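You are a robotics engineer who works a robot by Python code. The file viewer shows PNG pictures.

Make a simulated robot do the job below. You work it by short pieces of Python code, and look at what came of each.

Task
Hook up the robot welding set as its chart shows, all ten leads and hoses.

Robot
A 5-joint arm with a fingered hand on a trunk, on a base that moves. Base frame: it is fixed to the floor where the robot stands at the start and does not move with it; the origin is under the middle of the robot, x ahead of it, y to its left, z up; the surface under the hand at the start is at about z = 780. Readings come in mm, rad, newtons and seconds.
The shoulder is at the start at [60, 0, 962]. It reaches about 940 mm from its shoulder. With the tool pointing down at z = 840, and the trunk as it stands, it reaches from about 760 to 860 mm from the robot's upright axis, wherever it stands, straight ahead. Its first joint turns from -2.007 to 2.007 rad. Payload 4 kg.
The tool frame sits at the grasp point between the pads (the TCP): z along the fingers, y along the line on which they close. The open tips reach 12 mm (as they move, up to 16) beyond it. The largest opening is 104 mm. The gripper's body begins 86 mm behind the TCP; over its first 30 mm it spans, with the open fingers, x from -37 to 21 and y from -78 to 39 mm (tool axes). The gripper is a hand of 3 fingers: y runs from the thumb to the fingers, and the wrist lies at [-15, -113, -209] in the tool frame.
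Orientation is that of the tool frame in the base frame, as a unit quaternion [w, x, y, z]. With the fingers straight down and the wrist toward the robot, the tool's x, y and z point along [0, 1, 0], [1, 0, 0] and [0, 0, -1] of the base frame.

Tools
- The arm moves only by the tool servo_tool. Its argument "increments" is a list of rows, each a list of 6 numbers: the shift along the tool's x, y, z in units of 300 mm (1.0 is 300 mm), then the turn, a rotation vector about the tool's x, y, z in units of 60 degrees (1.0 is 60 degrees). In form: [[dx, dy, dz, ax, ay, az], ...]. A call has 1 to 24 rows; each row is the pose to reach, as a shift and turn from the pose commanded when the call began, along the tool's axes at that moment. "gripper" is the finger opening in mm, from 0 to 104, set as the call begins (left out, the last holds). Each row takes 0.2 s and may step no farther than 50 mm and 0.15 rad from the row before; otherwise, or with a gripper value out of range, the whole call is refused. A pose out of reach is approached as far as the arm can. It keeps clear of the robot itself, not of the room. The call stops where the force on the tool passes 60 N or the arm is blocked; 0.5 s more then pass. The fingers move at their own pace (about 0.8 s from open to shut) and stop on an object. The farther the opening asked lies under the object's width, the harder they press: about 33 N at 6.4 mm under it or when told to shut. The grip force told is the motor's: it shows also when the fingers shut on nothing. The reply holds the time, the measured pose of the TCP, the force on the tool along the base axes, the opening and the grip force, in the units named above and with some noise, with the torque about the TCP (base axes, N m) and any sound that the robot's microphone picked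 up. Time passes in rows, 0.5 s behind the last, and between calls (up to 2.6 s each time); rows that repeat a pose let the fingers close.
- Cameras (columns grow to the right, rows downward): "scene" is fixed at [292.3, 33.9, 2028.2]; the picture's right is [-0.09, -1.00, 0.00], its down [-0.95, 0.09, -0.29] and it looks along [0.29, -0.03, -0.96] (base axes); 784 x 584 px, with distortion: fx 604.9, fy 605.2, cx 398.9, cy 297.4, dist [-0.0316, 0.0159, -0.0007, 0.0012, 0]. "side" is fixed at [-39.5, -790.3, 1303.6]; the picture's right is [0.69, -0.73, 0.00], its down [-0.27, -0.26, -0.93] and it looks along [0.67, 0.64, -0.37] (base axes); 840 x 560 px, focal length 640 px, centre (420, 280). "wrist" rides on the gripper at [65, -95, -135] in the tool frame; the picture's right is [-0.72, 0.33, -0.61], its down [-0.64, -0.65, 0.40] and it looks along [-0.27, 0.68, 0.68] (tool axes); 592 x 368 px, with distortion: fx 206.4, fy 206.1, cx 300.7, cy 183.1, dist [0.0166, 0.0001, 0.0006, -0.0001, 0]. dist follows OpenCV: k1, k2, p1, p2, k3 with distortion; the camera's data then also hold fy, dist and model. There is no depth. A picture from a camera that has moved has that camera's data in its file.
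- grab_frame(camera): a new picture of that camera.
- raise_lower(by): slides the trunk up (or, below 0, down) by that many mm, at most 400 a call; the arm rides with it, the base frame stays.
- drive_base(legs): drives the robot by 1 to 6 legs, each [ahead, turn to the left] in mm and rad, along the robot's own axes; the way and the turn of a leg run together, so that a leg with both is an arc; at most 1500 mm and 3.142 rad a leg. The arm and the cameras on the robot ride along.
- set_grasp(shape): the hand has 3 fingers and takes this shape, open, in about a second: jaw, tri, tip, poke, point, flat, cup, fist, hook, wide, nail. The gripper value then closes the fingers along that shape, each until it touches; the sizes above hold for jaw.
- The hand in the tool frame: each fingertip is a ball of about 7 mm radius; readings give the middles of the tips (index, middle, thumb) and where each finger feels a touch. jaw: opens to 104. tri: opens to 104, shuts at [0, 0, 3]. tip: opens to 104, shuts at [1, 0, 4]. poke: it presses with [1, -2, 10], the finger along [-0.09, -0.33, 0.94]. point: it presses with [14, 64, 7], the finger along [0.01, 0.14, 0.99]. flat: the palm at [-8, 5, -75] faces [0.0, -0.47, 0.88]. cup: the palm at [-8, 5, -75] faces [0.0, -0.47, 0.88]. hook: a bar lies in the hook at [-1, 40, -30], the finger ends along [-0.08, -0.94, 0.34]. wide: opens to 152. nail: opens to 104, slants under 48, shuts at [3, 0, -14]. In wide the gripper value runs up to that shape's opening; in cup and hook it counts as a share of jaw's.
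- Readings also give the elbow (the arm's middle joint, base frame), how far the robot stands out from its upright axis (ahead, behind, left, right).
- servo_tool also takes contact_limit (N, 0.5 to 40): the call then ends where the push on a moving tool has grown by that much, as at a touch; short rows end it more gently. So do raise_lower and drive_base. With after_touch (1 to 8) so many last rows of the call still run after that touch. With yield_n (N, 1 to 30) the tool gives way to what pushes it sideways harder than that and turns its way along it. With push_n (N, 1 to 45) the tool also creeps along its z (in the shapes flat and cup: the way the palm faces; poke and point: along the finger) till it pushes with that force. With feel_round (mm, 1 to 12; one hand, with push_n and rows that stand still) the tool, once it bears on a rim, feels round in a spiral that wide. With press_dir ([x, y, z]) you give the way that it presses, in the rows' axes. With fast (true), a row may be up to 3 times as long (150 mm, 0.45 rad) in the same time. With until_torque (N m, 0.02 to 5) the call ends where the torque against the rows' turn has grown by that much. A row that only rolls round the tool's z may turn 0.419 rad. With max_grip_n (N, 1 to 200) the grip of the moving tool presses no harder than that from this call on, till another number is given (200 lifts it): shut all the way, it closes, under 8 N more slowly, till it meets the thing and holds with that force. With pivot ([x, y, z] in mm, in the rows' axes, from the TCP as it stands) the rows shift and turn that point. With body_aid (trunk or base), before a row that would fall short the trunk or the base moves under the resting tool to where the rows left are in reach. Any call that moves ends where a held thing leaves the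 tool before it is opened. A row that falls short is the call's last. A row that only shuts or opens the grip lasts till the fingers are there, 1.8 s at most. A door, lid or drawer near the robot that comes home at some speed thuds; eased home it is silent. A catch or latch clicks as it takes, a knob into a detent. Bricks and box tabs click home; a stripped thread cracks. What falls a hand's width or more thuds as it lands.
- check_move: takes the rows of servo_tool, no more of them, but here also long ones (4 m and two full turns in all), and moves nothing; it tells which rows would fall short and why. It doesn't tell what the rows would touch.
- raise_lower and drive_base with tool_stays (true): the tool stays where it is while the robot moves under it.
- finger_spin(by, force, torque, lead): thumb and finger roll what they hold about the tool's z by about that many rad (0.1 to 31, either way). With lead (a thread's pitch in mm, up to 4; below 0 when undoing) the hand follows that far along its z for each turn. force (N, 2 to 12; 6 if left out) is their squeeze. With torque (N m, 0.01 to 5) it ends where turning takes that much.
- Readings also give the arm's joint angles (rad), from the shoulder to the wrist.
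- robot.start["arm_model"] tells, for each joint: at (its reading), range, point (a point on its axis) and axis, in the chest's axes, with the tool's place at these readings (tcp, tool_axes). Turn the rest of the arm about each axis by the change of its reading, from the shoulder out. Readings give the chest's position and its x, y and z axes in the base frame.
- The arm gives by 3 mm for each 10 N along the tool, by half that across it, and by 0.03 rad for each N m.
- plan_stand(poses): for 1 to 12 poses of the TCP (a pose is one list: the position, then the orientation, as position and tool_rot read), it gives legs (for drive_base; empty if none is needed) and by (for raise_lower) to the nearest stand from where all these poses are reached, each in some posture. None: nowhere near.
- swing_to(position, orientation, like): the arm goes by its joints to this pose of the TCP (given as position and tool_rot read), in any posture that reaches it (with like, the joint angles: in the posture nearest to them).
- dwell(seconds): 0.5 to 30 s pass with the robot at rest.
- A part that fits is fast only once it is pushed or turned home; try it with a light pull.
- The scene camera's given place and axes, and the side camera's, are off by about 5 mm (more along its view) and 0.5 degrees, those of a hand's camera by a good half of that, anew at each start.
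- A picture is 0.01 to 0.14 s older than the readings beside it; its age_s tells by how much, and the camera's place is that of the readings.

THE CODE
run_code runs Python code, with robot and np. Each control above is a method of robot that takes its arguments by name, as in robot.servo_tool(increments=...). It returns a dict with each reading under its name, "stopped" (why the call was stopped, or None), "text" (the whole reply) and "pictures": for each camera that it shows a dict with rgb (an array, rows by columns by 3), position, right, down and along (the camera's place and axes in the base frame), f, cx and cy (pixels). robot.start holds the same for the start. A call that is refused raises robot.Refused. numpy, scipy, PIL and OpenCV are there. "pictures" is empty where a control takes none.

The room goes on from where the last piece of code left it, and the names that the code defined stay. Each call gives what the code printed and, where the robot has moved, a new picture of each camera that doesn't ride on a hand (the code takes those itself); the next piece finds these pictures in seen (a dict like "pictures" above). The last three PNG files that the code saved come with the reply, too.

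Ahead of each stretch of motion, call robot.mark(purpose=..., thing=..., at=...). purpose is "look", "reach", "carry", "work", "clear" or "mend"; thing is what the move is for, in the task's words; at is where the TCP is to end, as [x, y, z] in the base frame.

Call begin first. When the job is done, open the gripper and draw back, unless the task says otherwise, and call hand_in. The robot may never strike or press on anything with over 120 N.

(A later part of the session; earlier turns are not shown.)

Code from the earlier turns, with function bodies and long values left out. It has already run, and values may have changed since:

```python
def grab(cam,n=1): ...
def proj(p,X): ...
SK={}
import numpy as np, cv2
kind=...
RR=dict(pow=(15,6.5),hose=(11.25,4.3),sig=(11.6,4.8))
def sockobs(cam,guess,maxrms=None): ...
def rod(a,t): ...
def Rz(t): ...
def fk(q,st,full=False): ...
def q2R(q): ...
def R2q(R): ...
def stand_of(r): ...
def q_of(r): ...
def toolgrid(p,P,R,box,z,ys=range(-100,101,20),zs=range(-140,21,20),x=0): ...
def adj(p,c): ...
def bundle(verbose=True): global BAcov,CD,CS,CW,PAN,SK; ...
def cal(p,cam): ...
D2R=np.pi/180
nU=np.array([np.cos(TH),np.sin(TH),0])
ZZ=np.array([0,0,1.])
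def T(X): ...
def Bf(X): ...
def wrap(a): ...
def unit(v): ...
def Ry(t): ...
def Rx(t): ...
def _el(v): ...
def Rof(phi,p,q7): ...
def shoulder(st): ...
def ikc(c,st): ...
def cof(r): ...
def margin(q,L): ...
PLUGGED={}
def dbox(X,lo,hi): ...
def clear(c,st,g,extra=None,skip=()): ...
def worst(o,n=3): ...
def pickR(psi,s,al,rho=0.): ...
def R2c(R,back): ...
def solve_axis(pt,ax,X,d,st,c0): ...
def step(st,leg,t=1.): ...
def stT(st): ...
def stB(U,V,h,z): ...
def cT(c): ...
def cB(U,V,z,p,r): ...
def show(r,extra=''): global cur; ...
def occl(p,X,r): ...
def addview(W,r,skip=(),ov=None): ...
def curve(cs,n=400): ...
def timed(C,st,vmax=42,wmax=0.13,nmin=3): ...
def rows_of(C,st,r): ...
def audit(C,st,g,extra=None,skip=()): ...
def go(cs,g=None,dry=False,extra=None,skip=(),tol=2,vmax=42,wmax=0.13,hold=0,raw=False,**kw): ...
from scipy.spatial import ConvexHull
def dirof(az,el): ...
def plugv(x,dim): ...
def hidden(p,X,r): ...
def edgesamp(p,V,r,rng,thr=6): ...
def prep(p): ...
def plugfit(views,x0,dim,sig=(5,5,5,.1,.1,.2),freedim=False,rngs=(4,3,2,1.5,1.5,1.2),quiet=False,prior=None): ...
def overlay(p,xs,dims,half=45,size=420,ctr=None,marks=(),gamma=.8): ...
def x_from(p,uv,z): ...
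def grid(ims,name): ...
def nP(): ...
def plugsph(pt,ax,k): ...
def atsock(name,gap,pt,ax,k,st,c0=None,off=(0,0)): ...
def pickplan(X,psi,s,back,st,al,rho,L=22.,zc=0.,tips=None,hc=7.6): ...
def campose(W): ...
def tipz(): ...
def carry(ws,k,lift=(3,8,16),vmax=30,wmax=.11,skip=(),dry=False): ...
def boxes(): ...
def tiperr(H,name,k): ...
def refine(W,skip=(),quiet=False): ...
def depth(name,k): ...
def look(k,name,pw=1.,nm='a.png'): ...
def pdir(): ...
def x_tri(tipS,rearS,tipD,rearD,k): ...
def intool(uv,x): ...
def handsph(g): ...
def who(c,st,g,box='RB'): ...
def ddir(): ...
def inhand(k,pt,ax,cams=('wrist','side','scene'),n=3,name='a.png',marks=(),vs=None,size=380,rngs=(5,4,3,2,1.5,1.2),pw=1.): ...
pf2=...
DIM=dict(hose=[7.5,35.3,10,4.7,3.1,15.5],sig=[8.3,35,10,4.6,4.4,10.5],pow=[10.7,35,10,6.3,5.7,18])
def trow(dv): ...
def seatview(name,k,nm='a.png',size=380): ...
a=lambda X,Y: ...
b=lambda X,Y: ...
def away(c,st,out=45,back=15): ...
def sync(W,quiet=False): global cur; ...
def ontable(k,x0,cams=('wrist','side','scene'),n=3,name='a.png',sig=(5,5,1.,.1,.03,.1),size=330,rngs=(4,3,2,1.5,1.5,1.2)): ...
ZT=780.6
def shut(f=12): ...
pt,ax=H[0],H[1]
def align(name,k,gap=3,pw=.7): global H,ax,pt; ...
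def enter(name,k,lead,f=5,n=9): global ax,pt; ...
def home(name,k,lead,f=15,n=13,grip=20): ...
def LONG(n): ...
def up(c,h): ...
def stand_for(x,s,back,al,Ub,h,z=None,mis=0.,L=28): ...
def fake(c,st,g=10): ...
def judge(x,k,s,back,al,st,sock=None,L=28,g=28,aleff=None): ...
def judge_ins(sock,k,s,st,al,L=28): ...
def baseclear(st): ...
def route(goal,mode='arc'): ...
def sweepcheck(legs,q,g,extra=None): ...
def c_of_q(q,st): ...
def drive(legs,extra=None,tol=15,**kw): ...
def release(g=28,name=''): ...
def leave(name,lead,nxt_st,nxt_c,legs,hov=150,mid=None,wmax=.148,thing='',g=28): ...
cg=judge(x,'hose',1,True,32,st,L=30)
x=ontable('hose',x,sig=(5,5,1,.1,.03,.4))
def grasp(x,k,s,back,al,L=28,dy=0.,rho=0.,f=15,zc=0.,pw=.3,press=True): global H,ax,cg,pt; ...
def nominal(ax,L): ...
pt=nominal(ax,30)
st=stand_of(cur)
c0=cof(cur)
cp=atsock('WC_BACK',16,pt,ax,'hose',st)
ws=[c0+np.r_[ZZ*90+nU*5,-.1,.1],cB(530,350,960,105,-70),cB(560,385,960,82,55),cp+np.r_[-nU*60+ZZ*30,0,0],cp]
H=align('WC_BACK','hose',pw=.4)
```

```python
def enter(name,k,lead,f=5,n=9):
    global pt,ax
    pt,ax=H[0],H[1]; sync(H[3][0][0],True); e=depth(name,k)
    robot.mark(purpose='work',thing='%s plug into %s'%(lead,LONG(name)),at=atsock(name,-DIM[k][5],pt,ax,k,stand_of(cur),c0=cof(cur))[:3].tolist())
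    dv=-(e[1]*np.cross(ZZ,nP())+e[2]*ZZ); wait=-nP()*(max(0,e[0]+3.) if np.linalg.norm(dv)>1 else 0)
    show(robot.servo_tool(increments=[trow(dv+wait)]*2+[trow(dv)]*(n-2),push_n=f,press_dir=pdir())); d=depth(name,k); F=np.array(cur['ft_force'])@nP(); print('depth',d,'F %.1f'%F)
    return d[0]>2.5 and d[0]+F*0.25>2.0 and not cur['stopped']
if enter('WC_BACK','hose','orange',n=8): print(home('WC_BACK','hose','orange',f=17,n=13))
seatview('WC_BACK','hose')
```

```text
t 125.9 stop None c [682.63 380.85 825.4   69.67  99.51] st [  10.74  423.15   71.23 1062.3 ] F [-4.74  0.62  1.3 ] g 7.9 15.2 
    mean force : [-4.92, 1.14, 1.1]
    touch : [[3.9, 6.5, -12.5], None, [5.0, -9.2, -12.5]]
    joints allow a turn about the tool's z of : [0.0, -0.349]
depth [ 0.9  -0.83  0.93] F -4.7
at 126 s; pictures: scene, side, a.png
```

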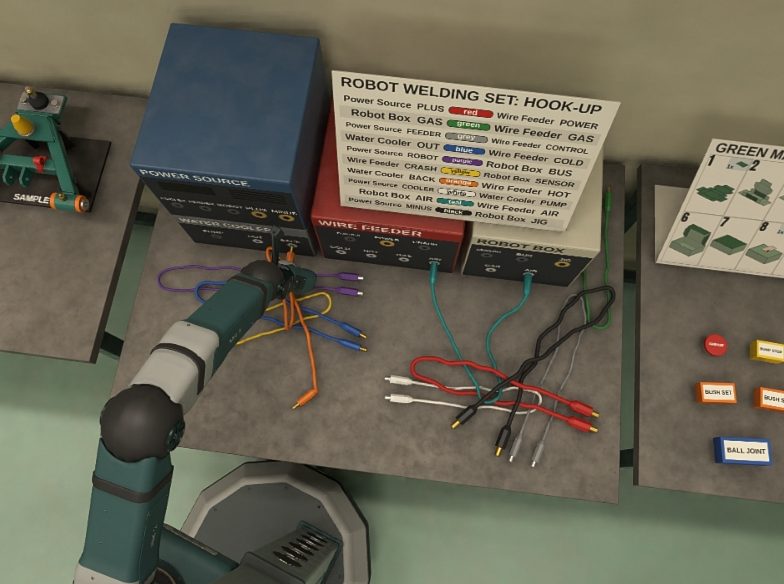

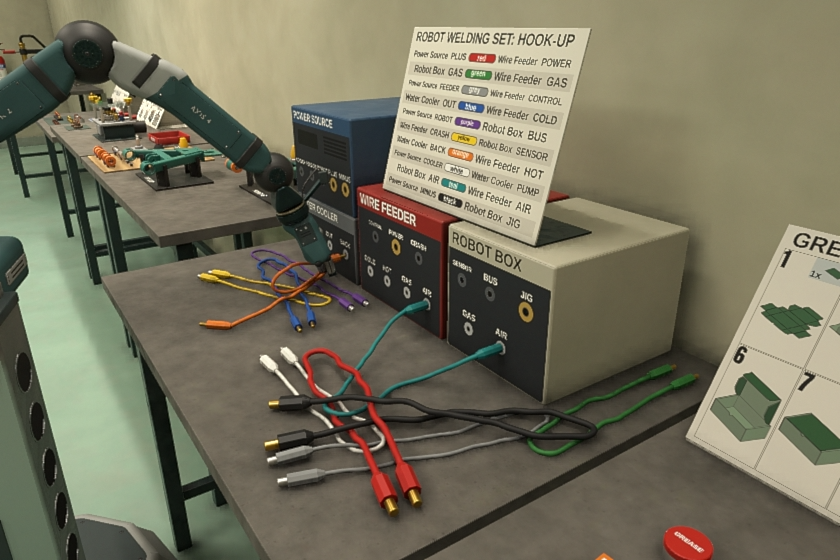

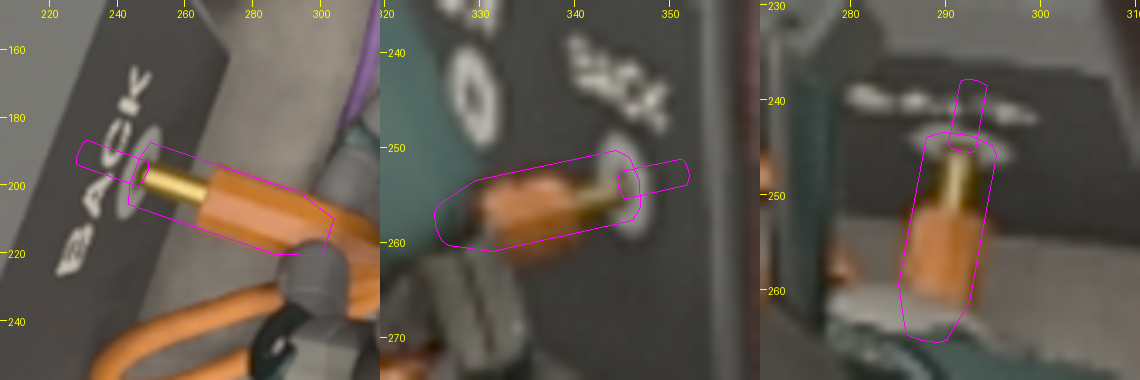

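```python
H=look('hose','WC_BACK',pw=0.4,nm=None)
vs=[cal(p,c) for p,c in H[3]]; n=nP(); v=np.cross(ZZ,n)
def tipview(H,name,k,half=16,nm='a.png'):
    vs=[cal(p,c) for p,c in H[3]]; an=np.linspace(0,6.283,9)[:-1]; v=np.cross(ZZ,nP())
    ms=[SK[name]]+[SK[name]+RR[k][0]*(np.cos(a)*v+np.sin(a)*ZZ) for a in an]
    grid([[overlay(p,[H[2]],[DIM[k]],half=half,size=420,ctr=SK[name]-nP()*5,marks=ms,gamma=.65) for p in vs],[overlay(p,[],[],half=half,size=420,ctr=SK[name]-nP()*5,gamma=.65) for p in vs]],nm)
tipview(H,'WC_BACK','hose')
```

```text
rings ['WC_OUT', 'WF_COLD'] shift [-0.53 -0.12 -0.59] [-0.01  0.04  0.03] res 0.04
  fit face [711.1  375.13 839.38] az -0.0 el 1.0 roll -147 n [125, 31, 37] med 0.64 sd [0.12 0.05 0.23] [0.15 0.98] 
  in hand [33.43 -6.7  -0.79] [0.881, -0.082, 0.466] offset y,out [-2.23 -2.36] L 33.1
  tip-socket [ 3.39  0.06 -1.19] ang [0.18 1.03]
at 126 s; pictures: a.png
```

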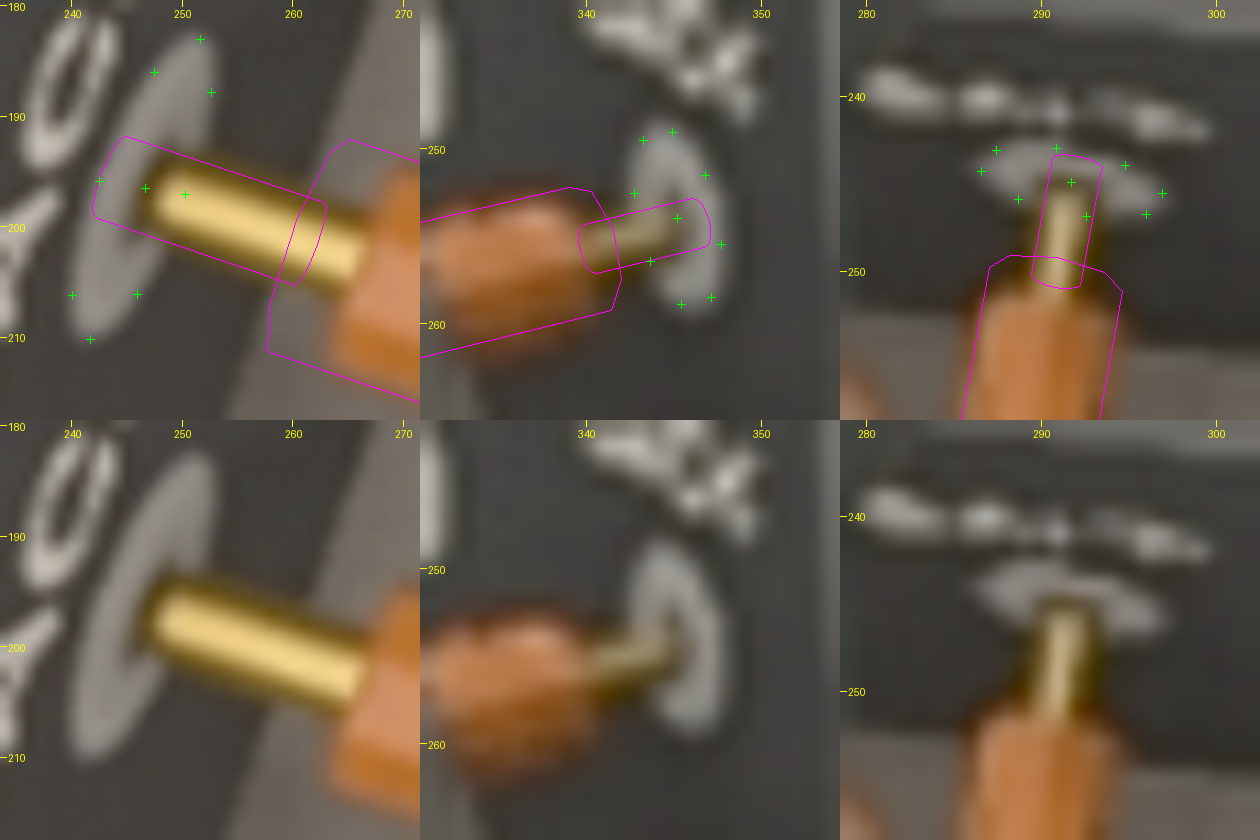

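```python
print(cur['wrist_torque'],cur['ft_force'],np.cross((q2R(cur['tool_rot'])@(pt+ax*15.5))/1000,cur['ft_force']))
pf2=pf2.replace("o=o[~hidden(p,X,r)&","o=o[~hidden(p,X,r)&~onring(p,o[:,5:7]+o[:,3:5]*1.0)&")
pf2+=r'''
MASKSK=[None]
def onring(p,U):
    """samples near the socket's ring, whose edges are not the plug's"""
    if MASKSK[0] is None: return np.zeros(len(U),bool)
    n=MASKSK[0]; an=np.linspace(0,6.283,25)[:-1]; v=np.cross(ZZ,nP())
    h=ConvexHull(proj(p,SK[n]+RR[kind[n]][0]*(np.outer(np.cos(an),v)+np.outer(np.sin(an),ZZ))))
    return (U@h.equations[:,:2].T+h.equations[:,2]).max(1)<1.2
'''
exec(pf2)
def look(k,name,pw=1.,nm='a.png',rngs=(5,4,3,2,1.5,1.2),vs=None):
    if vs is None: vs=[(refine(grab('wrist',4)),'wrist'),(grab('side',6),'side'),(grab('scene',6),'scene')]
    MASKSK[0]=name
    try: H=inhand(k,pt,ax,marks=[SK[name]],vs=vs,pw=pw,name=nm,rngs=rngs)
    finally: MASKSK[0]=None
    tiperr(H,name,k); return H
H=look('hose','WC_BACK',pw=0.4,nm=None,rngs=(2,1.5,1.2,1.2)); tipview(H,'WC_BACK','hose',half=22)
```

```text
[-0.01, -0.05, 0.02] [-4.5, 1.6, 1.3] [-0.05 -0.12 -0.01]
  rings ['WC_OUT', 'WF_COLD'] shift [-0.53 -0.12 -0.59] [-0.01  0.04  0.03] res 0.04
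  fit face [707.23 375.13 839.34] az -0.5 el 3.2 roll -148 n [111, 15, 26] med 0.51 sd [0.16 0.05 0.3 ] [0.16 1.52] 
  in hand [30.03 -6.4  -2.63] [0.895, -0.099, 0.435] offset y,out [-1.7  -1.41] L 29.4
  tip-socket [-0.   -0.07 -0.61] ang [-0.23  3.2 ]
at 126 s; pictures: a.png
```

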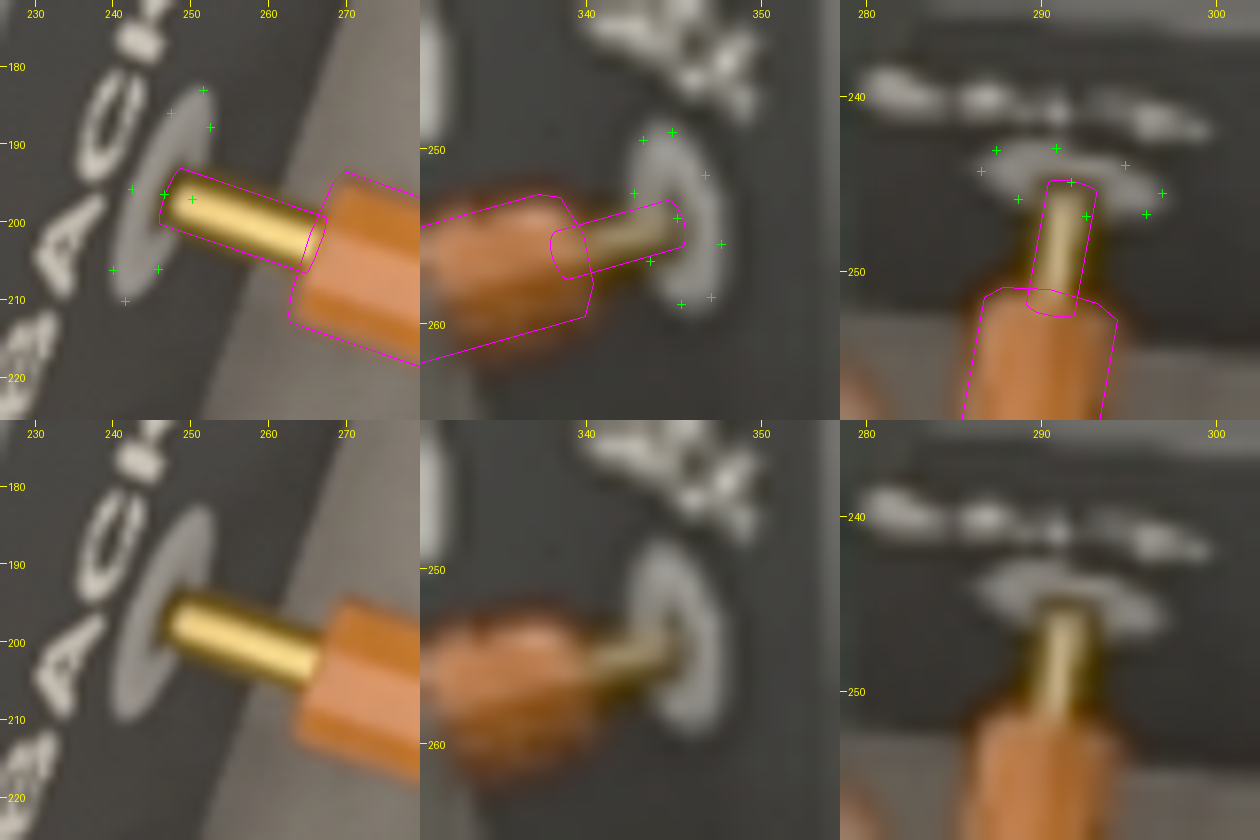

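```python
pt,ax=H[0],H[1]; sync(H[3][0][0],True); print(depth('WC_BACK','hose'))
show(robot.servo_tool(increments=[trow(ZZ*z_-nP()*0.8) for z_ in(0,0.4,0.8,1.2,1.5,1.5,1.5,1.5,1.5)],push_n=3,press_dir=pdir())); print(depth('WC_BACK','hose'))
H=look('hose','WC_BACK',pw=0.4,nm=None,rngs=(2,1.5,1.2,1.2)); tipview(H,'WC_BACK','hose',half=22)
```

```text
[-0.   -0.07 -0.61]
t 127.9 stop None c [681.24 380.66 826.1   69.73  99.31] st [  10.93  423.19   71.23 1062.3 ] F [-3.28  0.01  0.6 ] g 8.0 14.8 
    mean force : [-2.73, 0.79, 0.43]
    touch : [[4.7, 6.1, -12.3], None, [4.3, -9.1, -13.2]]
    joints allow a turn about the tool's z of : [0.0, -0.349]
[-0.51 -1.12  2.19]
  rings ['WC_OUT', 'WF_COLD'] shift [-0.21  0.78  0.31] [-0.07 -0.01  0.07] res 0.1
  fit face [707.3  374.97 839.65] az -0.6 el -0.2 roll -148 n [113, 16, 26] med 0.41 sd [0.12 0.05 0.26] [0.15 1.28] 
  in hand [29.88 -5.37 -1.46] [0.877, -0.06, 0.476] offset y,out [-1.97 -1.19] L 28.7
  tip-socket [ 0.09 -0.27 -1.24] ang [-0.41 -0.17]
at 128 s; pictures: scene, side, a.png
```

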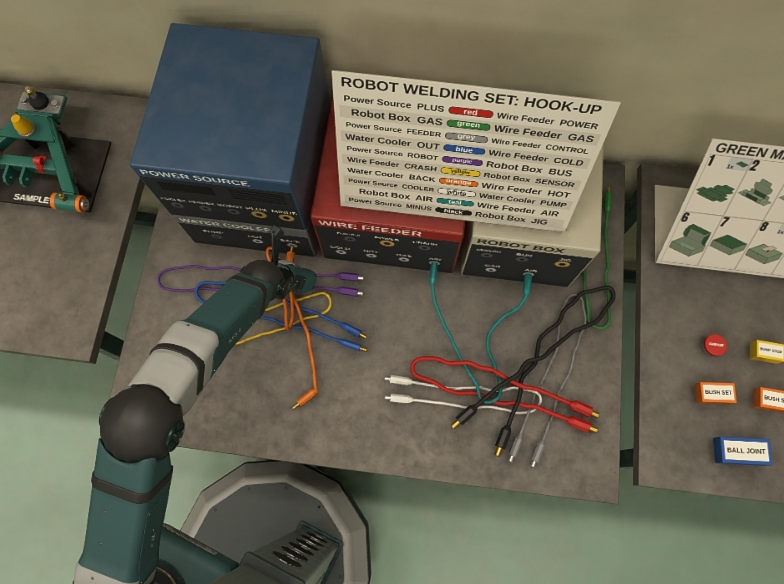

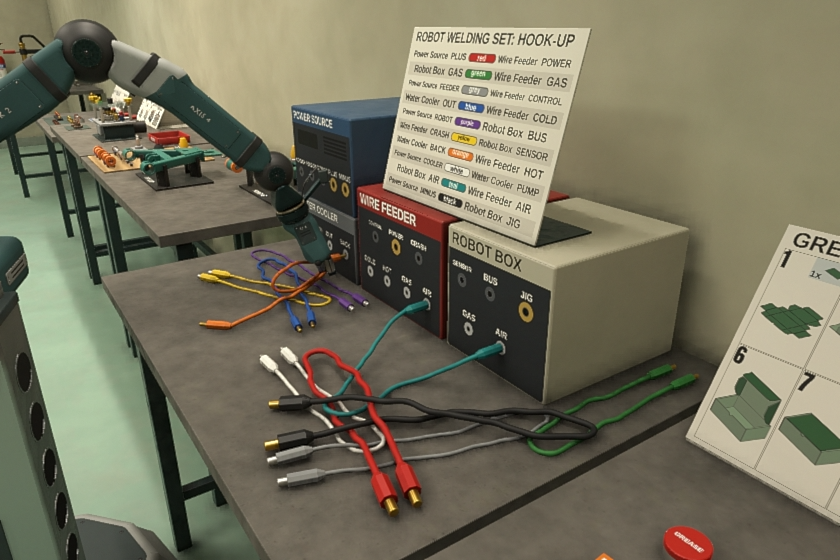

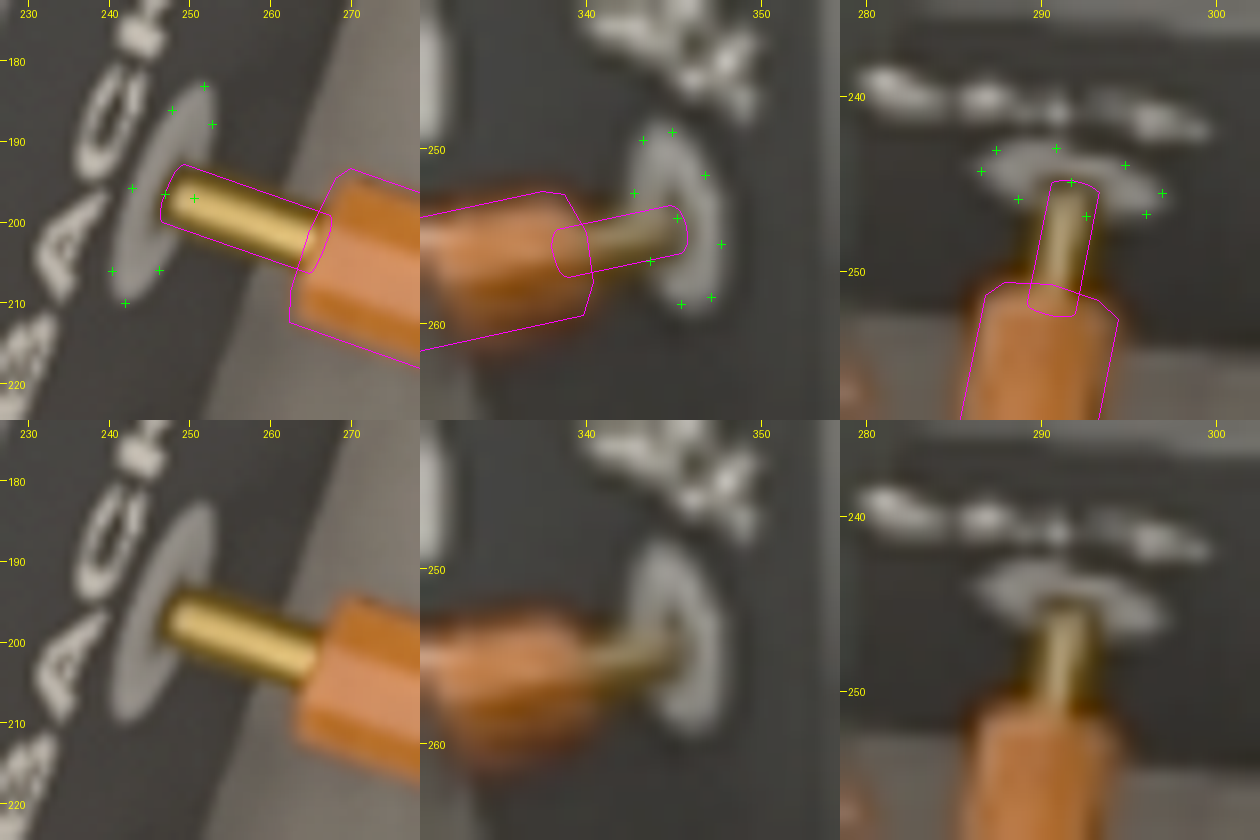

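```python
def retry(name,k,lead,dv=None,f=4,n=7):
    global pt,ax,H
    pt,ax=H[0],H[1]; sync(H[3][0][0],True); e=depth(name,k)
    if dv is None: dv=-e[1:]
    d=dv[0]*np.cross(ZZ,nP())+dv[1]*ZZ; F=max(0,-np.array(cur['ft_force'])@nP()); b=-nP()*(1.6+0.45*F)
    show(robot.servo_tool(increments=[trow(b),trow(b+d*.3),trow(b+d)]))
    H=look(k,name,pw=0.4,nm=None,rngs=(2,1.5,1.2,1.2))
retry('WC_BACK','hose','orange',dv=(0.2,1.4)); tipview(H,'WC_BACK','hose',half=22)
```

```text
t 128.7 stop None c [679.59 380.71 826.5   69.73  99.29] st [  11.25  423.16   71.23 1062.3 ] F [0.71 0.05 0.5 ] g 8.0 14.7 
    touch : [[4.4, 6.4, -12.5], None, [4.2, -9.0, -12.9]]
    joints allow a turn about the tool's z of : [0.0, -0.349]
  rings ['WC_OUT', 'WC_BACK', 'WF_COLD'] shift [-0.28 -0.21 -0.43] [0.02 0.04 0.06] res 0.17
  fit face [705.73 373.84 839.99] az -2.0 el 0.3 roll -149 n [117, 19, 27] med 0.43 sd [0.1  0.05 0.22] [0.14 1.06] 
  in hand [30.39 -4.33 -0.99] [0.888, -0.047, 0.458] offset y,out [-1.24 -0.46] L 29.3
  tip-socket [-1.48 -1.78 -0.78] ang [-1.76  0.27]
at 129 s; pictures: scene, side, a.png
```

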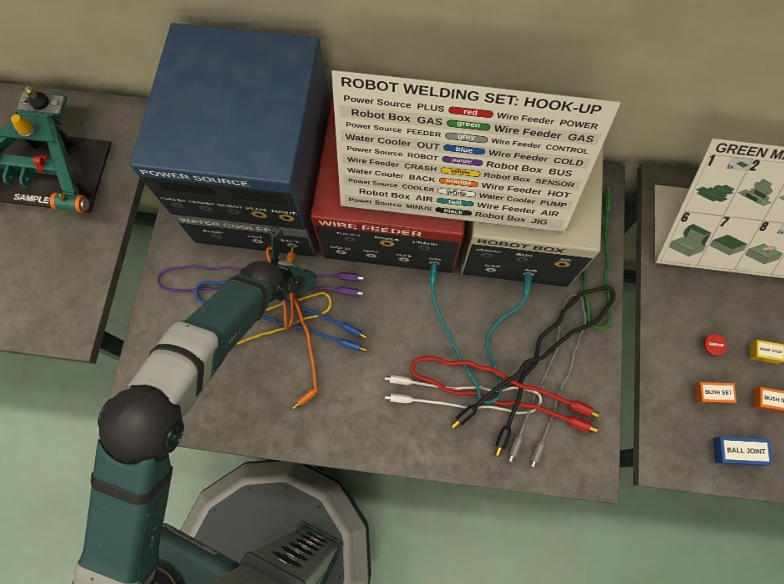

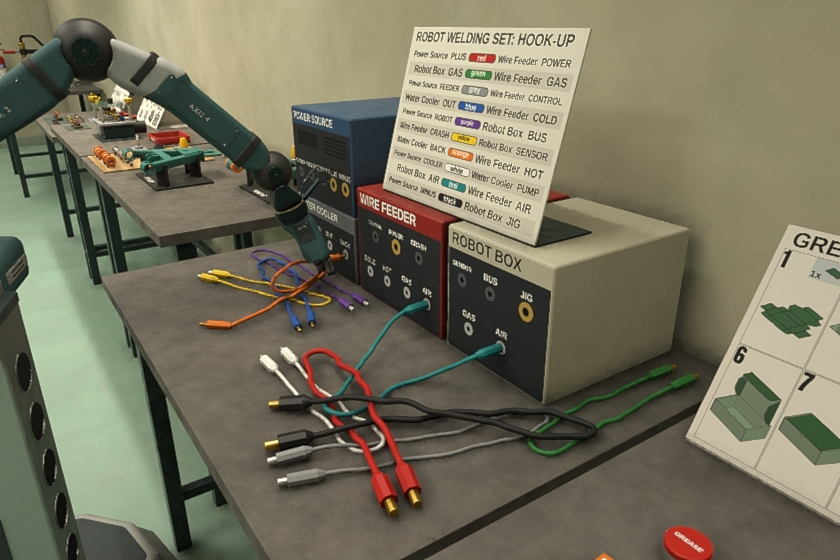

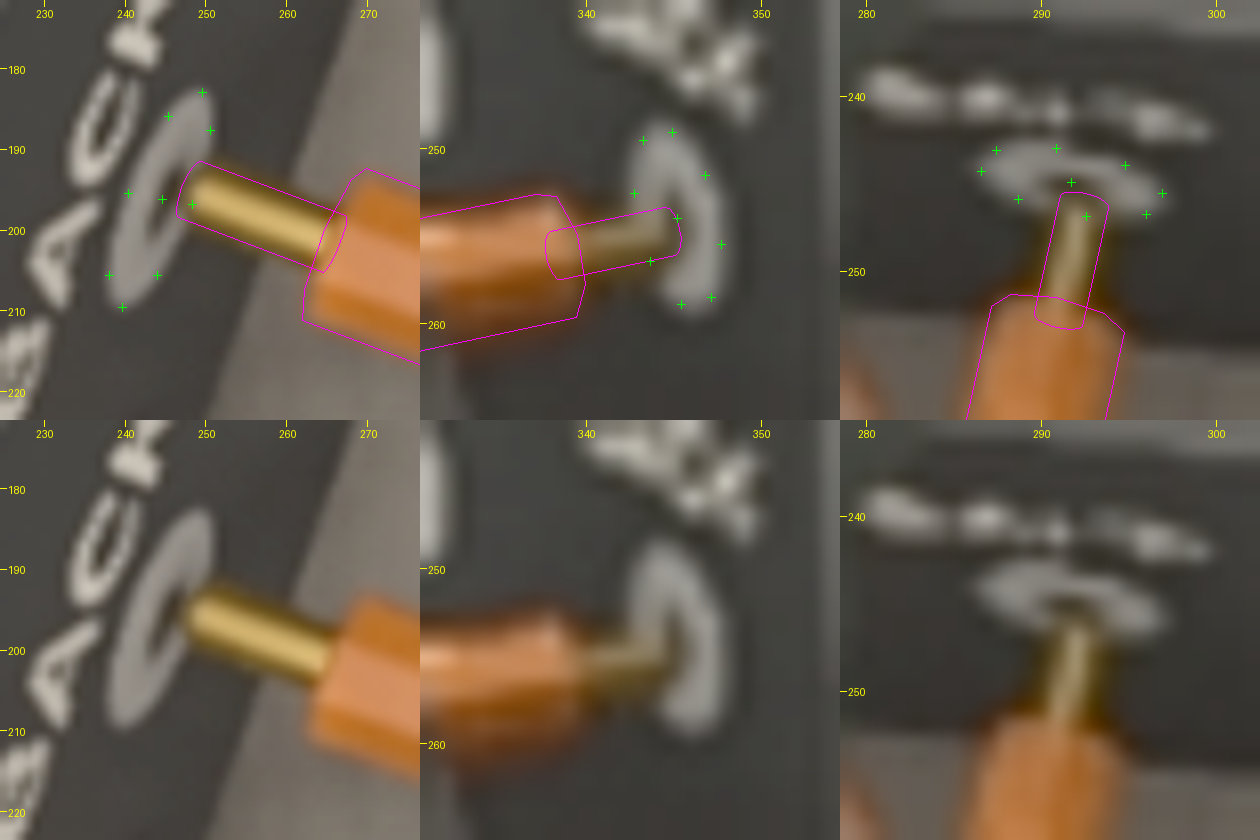

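```python
def nudge(name,k,gap=1.5,pw=.4,bias=(0,0),**kw):
    global pt,ax,H
    pt,ax=H[0],H[1]; sync(H[3][0][0],True); e=depth(name,k)
    d=(bias[0]-e[1])*np.cross(ZZ,nP())+(bias[1]-e[2])*ZZ+nP()*(-gap-e[0])
    show(robot.servo_tool(increments=[trow(d)],**kw))
    H=look(k,name,pw=pw,nm=None,rngs=(2.5,2,1.5,1.2,1.2)); return terr(name,k)
def terr(name,k):
    x=H[2]; e=x[:3]+dirof(x[3],x[4])*DIM[k][5]-SK[name]; n=nP(); return np.array([e@n,e@np.cross(ZZ,n),e[2]])
def enter(name,k,lead,f=5,n=7):
    global pt,ax
    pt,ax=H[0],H[1]; sync(H[3][0][0],True); e=depth(name,k)
    robot.mark(purpose='work',thing='%s plug into %s'%(lead,LONG(name)),at=atsock(name,-DIM[k][5],pt,ax,k,stand_of(cur),c0=cof(cur))[:3].tolist())
    dv=-(e[1]*np.cross(ZZ,nP())+e[2]*ZZ)*0.7
    show(robot.servo_tool(increments=[trow(dv)]*n,push_n=f,press_dir=pdir())); d=depth(name,k); F=np.array(cur['ft_force'])@nP(); print('depth',d,'F %.1f'%F)
    return d[0]>2.5 and d[0]+F*0.25>2.0 and not cur['stopped']
e=nudge('WC_BACK','hose',bias=(0.2,0.2),max_grip_n=20)
if np.hypot(e[1],e[2])<0.7:
    if enter('WC_BACK','hose','orange'): print(home('WC_BACK','hose','orange',f=17,n=13))
    seatview('WC_BACK','hose')
else: tipview(H,'WC_BACK','hose',half=22)
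```

```text
t 129.2 stop None c [679.69 382.17 827.7   69.75  99.38] st [  11.13  423.24   71.23 1062.3 ] F [-0.35  1.15 -0.4 ] g 7.9 19.5 
    touch : [[4.8, 5.6, -12.2], None, [5.3, -8.8, -12.6]]
    joints allow a turn about the tool's z of : [0.0, -0.349]
  rings ['WC_OUT', 'WC_BACK', 'WF_COLD'] shift [ 0.46  0.22 -1.05] [-0.01 -0.01  0.03] res 0.1
  fit face [704.82 375.03 840.62] az -3.8 el -2.3 roll -150 n [113, 18, 26] med 0.37 sd [0.11 0.05 0.21] [0.14 1.1 ] 
  in hand [30.14 -3.46 -1.46] [0.881, 0.006, 0.474] offset y,out [-1.93 -1.52] L 29.2
  tip-socket [-2.44 -1.09 -0.86] ang [-3.53 -2.27]
at 129 s; pictures: scene, side, a.png
```

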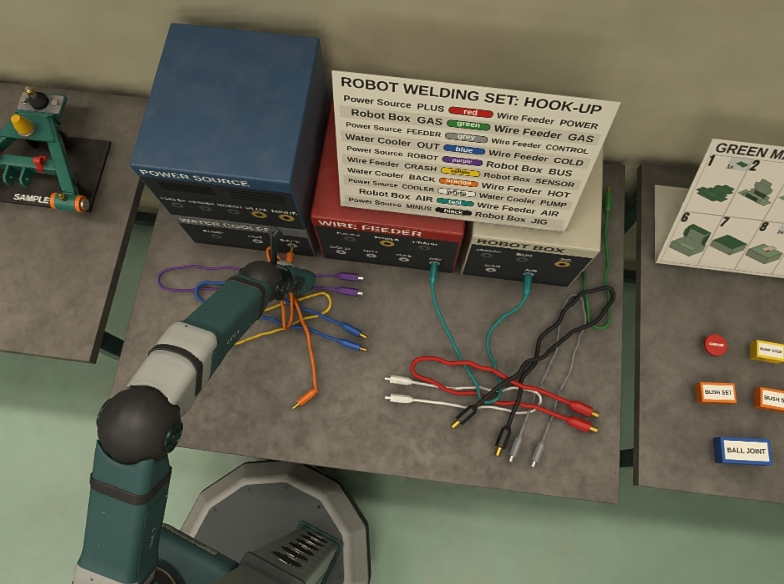

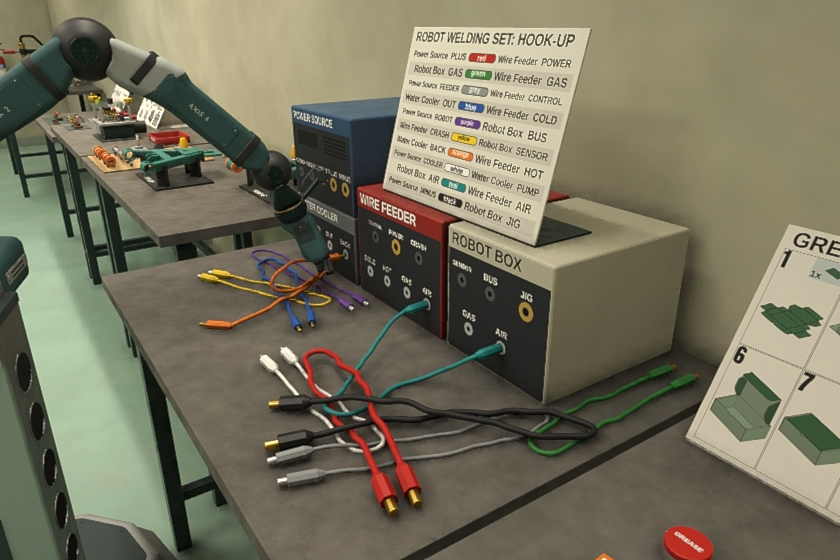

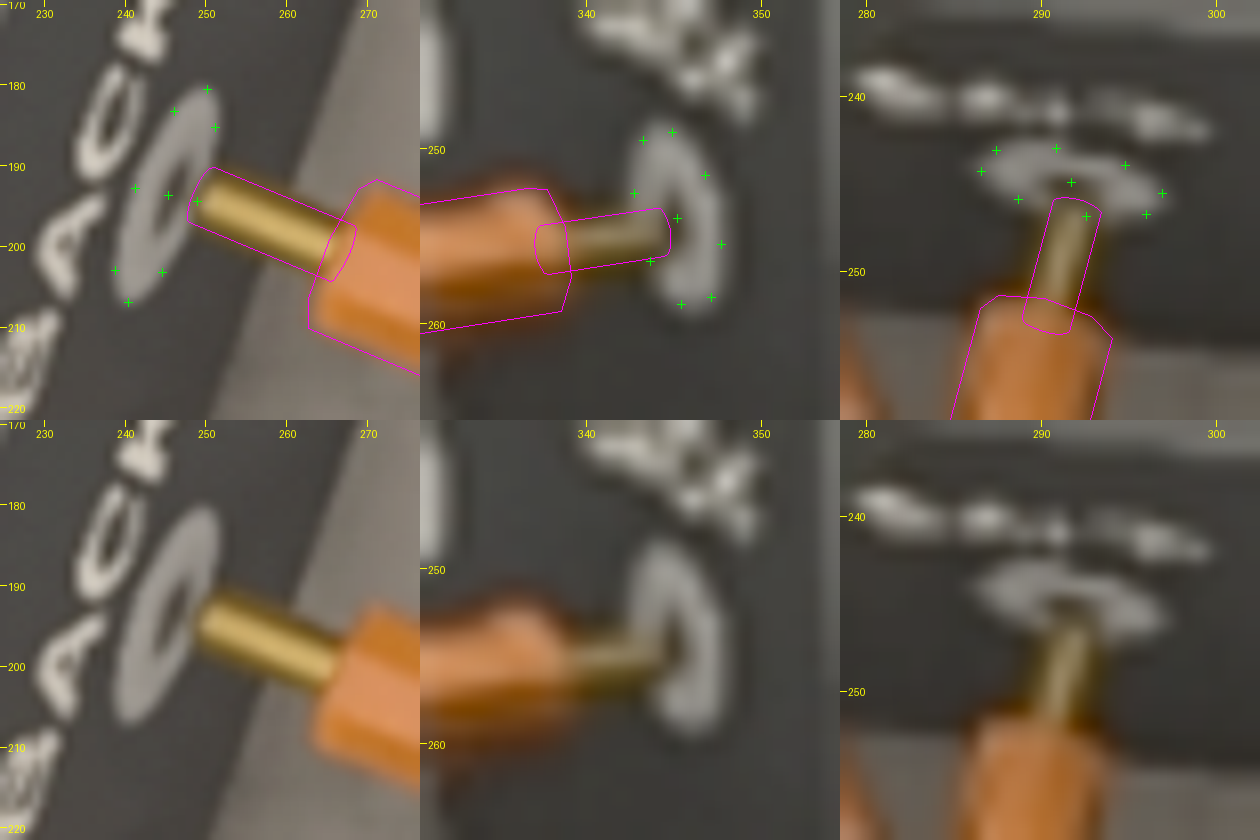

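```python
def align(name,k,gap=2.5,pw=.5,off=(0,0),nm=None):
    global pt,ax,H
    pt,ax=H[0],H[1]; sync(H[3][0][0],True); st=stand_of(cur); c0=cof(cur)
    cp=atsock(name,gap,pt,ax,k,st,c0=c0,off=off); ci=atsock(name,-DIM[k][5],pt,ax,k,st,c0=cp); print('seated:',worst(clear(ci,st,12,skip=(name,))[0],2),'reach %.0f'%ikc(ci,st)[2])
    small=np.linalg.norm((cp-c0)[:3])<7 and np.abs((cp-c0)[3:]).max()<.12
    go([c0+(cp-c0)*.6,cp] if small else [cp],raw=small,vmax=7,wmax=.07,tol=-3)
    H=look(k,name,pw=pw,nm=nm,rngs=(3,2,1.5,1.2,1.2)); return terr(name,k)
e=align('WC_BACK','hose',gap=1.8,off=(0.1,0.2))
if np.hypot(e[1],e[2])<0.8:
    if enter('WC_BACK','hose','orange'): print(home('WC_BACK','hose','orange',f=17,n=13))
    seatview('WC_BACK','hose')
else: tipview(H,'WC_BACK','hose',half=22)
```

```text
seated: [('PS', 20.2), ('WF', 31.2)] reach 565
rows 2 clear [('table', 32.6), ('PS', 35.7), ('tips', 43.4), ('WF', 48.6)] margin 0.51
t 130.8 stop None c [680.08 379.9  828.5   67.32  95.15] st [  11.25  423.16   71.23 1062.3 ] F [ 0.73 -0.56  0.3 ] g 7.9 20.2 
    touch : [[3.2, 5.9, -12.1], None, [4.3, -9.7, -12.8]]
    joints allow a turn about the tool's z of : [0.175, -0.349]
   err [ 0.48 -1.6   2.19  0.22 -0.22]
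  rings ['WC_OUT', 'WC_BACK', 'WF_COLD', 'WF_HOT'] shift [-0.16  0.08 -0.66] [-0.    0.03  0.1 ] res 0.15
  fit face [706.14 375.74 841.66] az 0.1 el -0.2 roll -150 n [111, 16, 26] med 0.35 sd [0.12 0.04 0.24] [0.14 1.13] 
  in hand [30.28 -3.53 -1.44] [0.88, 0.005, 0.475] offset y,out [-1.99 -1.62] L 29.3
  tip-socket [-1.07  0.69  0.76] ang [ 0.29 -0.23]
at 131 s; pictures: scene, side, a.png
```

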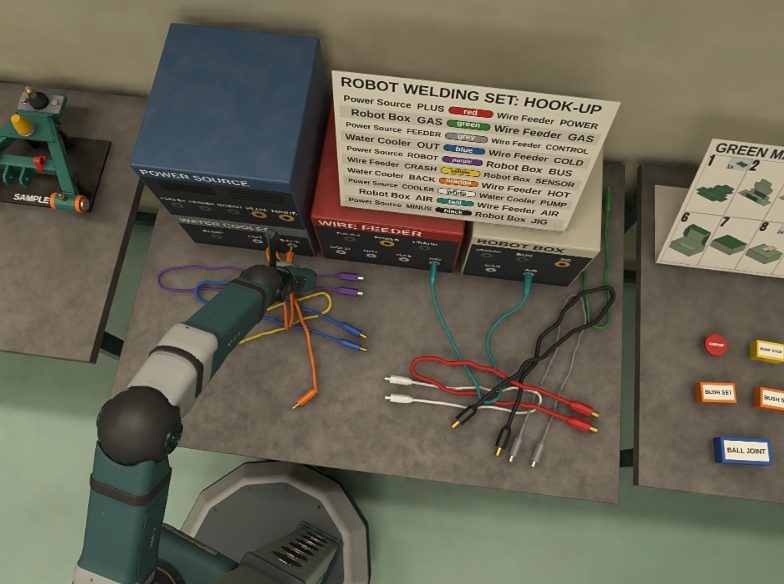

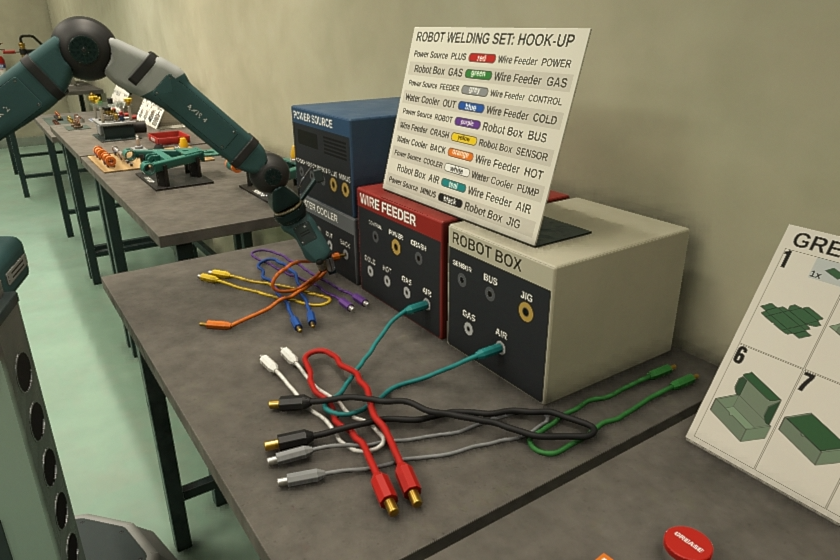

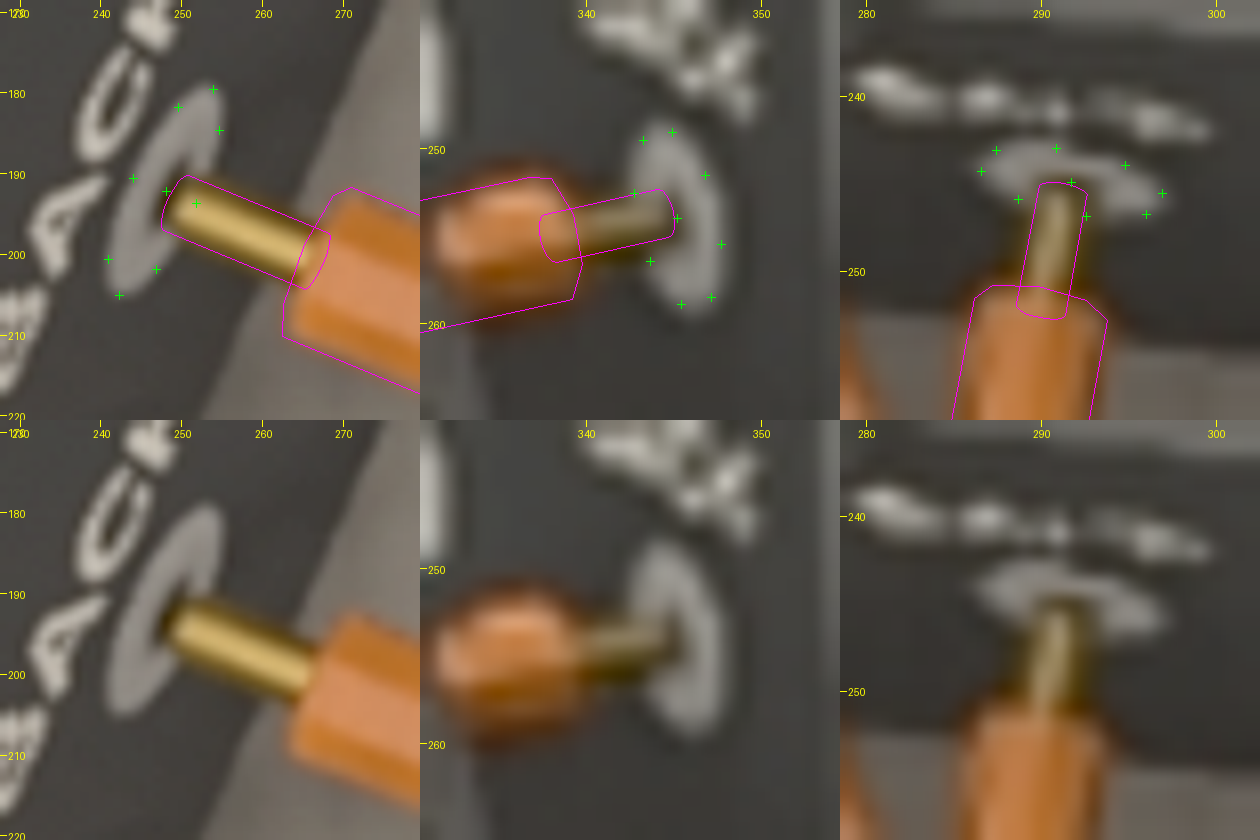

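```python
def enter(name,k,lead,f=5,n=7,dv=None,zb=0.5):
    global pt,ax
    pt,ax=H[0],H[1]; sync(H[3][0][0],True); e=depth(name,k)
    robot.mark(purpose='work',thing='%s plug into %s'%(lead,LONG(name)),at=atsock(name,-DIM[k][5],pt,ax,k,stand_of(cur),c0=cof(cur))[:3].tolist())
    if dv is None: dv=(-e[1],-(e[2]-zb))
    d=dv[0]*np.cross(ZZ,nP())+dv[1]*ZZ; pre=[]
    if np.linalg.norm(d)>0.45 and e[0]>-3:
        show(robot.servo_tool(increments=[trow(d)])); d=d*0
    show(robot.servo_tool(increments=[trow(d)]*n,push_n=f,press_dir=pdir())); d=depth(name,k); F=np.array(cur['ft_force'])@nP(); print('depth',d,'F %.1f'%F)
    return d[0]>2.5 and d[0]+F*0.25>2.0 and not cur['stopped']
if enter('WC_BACK','hose','orange',dv=(-0.7,-0.1),n=6): print(home('WC_BACK','hose','orange',f=17,n=13)); seatview('WC_BACK','hose')
else: H=look('hose','WC_BACK',pw=0.4,nm=None,rngs=(2,1.5,1.2,1.2)); tipview(H,'WC_BACK','hose',half=22)
```

```text
t 131.1 stop None c [680.1  379.8  828.6   67.32  95.14] st [  11.25  423.16   71.23 1062.3 ] F [-0.18  0.37 -0.4 ] g 7.9 19.8 
    touch : [[3.4, 5.7, -11.7], None, [4.0, -9.5, -13.5]]
    joints allow a turn about the tool's z of : [0.175, -0.349]
t 132.7 stop None c [686.77 379.69 827.    67.3   95.31] st [  11.07  423.02   71.23 1062.3 ] F [-2.12 -1.07 -0.4 ] g 7.6 19.7 
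    mean force : [-1.15, 0.04, 0.14]
    touch : [[3.8, 5.6, -12.1], None, [3.4, -8.8, -14.1]]
    joints allow a turn about the tool's z of : [0.175, -0.349]
depth [ 5.57 -1.58  0.81] F -2.1
t 135.5 stop None c [695.64 379.35 827.8   67.41  95.67] st [  10.19  422.83   71.23 1063.1 ] F [-14.78   0.72   0.5 ] g 8.1 20.5 
    mean force : [-10.45, 1.05, 0.04]
    touch : [[4.1, 6.2, -10.8], None, [0.9, -7.2, -13.8]]
    joints allow a turn about the tool's z of : [0.175, -0.349]
depth [14.43 -2.09  1.54] [[2.7, 10.6, -13.6], [-7.2, -1.6, -58.7], [0.9, -13.2, -16.4]]
False
at 136 s; pictures: scene, side, a.png
```

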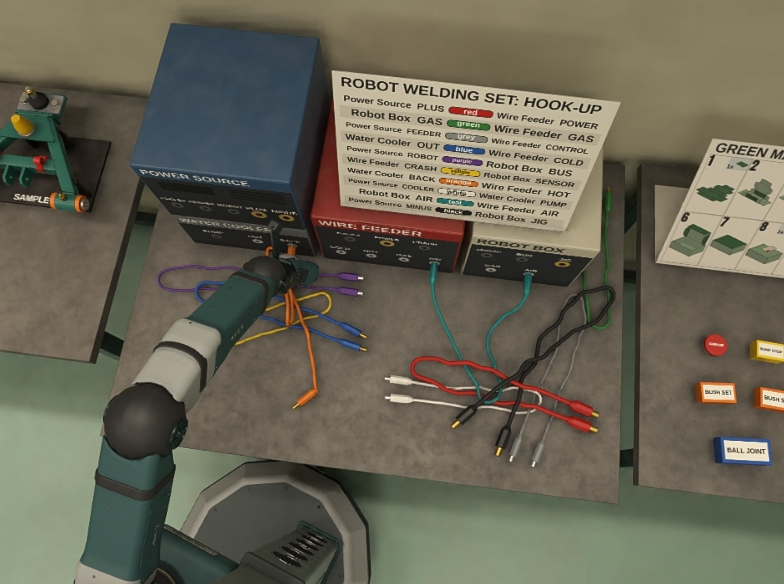

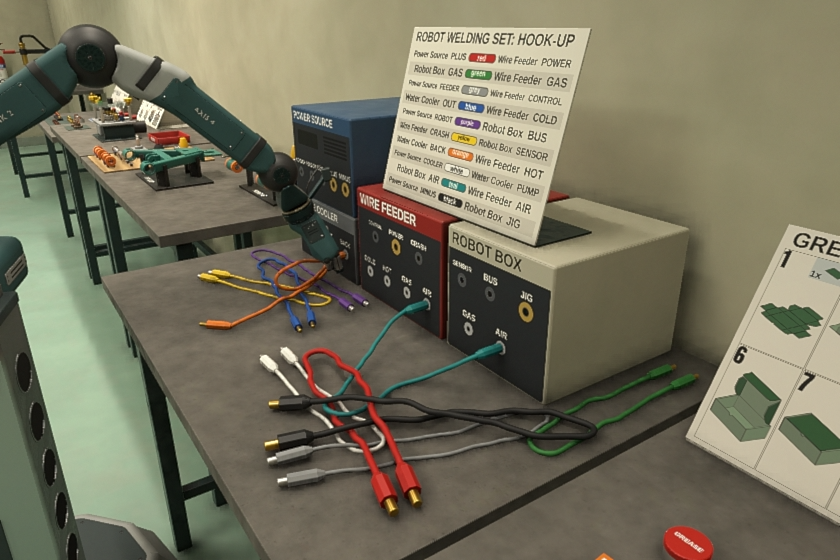

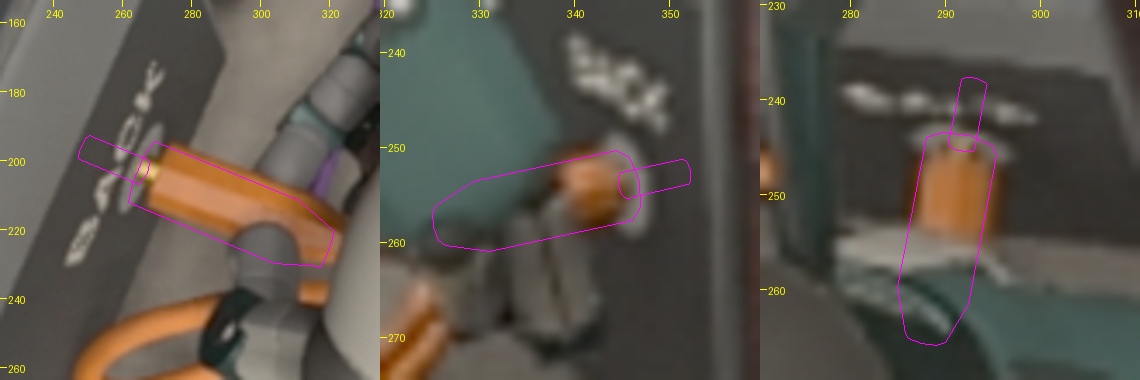

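```python
def home(name,k,lead,f=17,n=13,grip=20,dv=(0,0)):
    d=dv[0]*np.cross(ZZ,nP())+dv[1]*ZZ
    show(robot.servo_tool(increments=[trow(d*.5)]+[trow(d)]*(n-1),push_n=f,press_dir=pdir(),max_grip_n=grip)); print('depth',depth(name,k),cur['fingertips'])
    if 'snap' in str(cur.get('heard','')) or 'click' in str(cur.get('heard','')): PLUGGED[name]=lead; return True
    return False
print(home('WC_BACK','hose','orange',f=18,n=8,dv=(2,-0.5))); seatview('WC_BACK','hose')
```

```text
t 137.3 stop None c [701.78 381.69 827.    67.39  95.86] st [  10.    422.79   71.23 1063.1 ] F [-16.75  -0.11   1.2 ] g 8.8 20.3 
    mean force : [-13.92, 2.1, 1.05]
    touch : [[4.0, 6.0, -12.4], None, [2.2, -7.9, -13.8]]
    joints allow a turn about the tool's z of : [0.175, -0.349]
    heard : snap
depth [20.58  0.35  0.75] [[2.7, 10.6, -13.6], [-7.2, -1.6, -58.7], [0.2, -12.7, -15.7]]
True
at 137 s; pictures: scene, side, a.png
```

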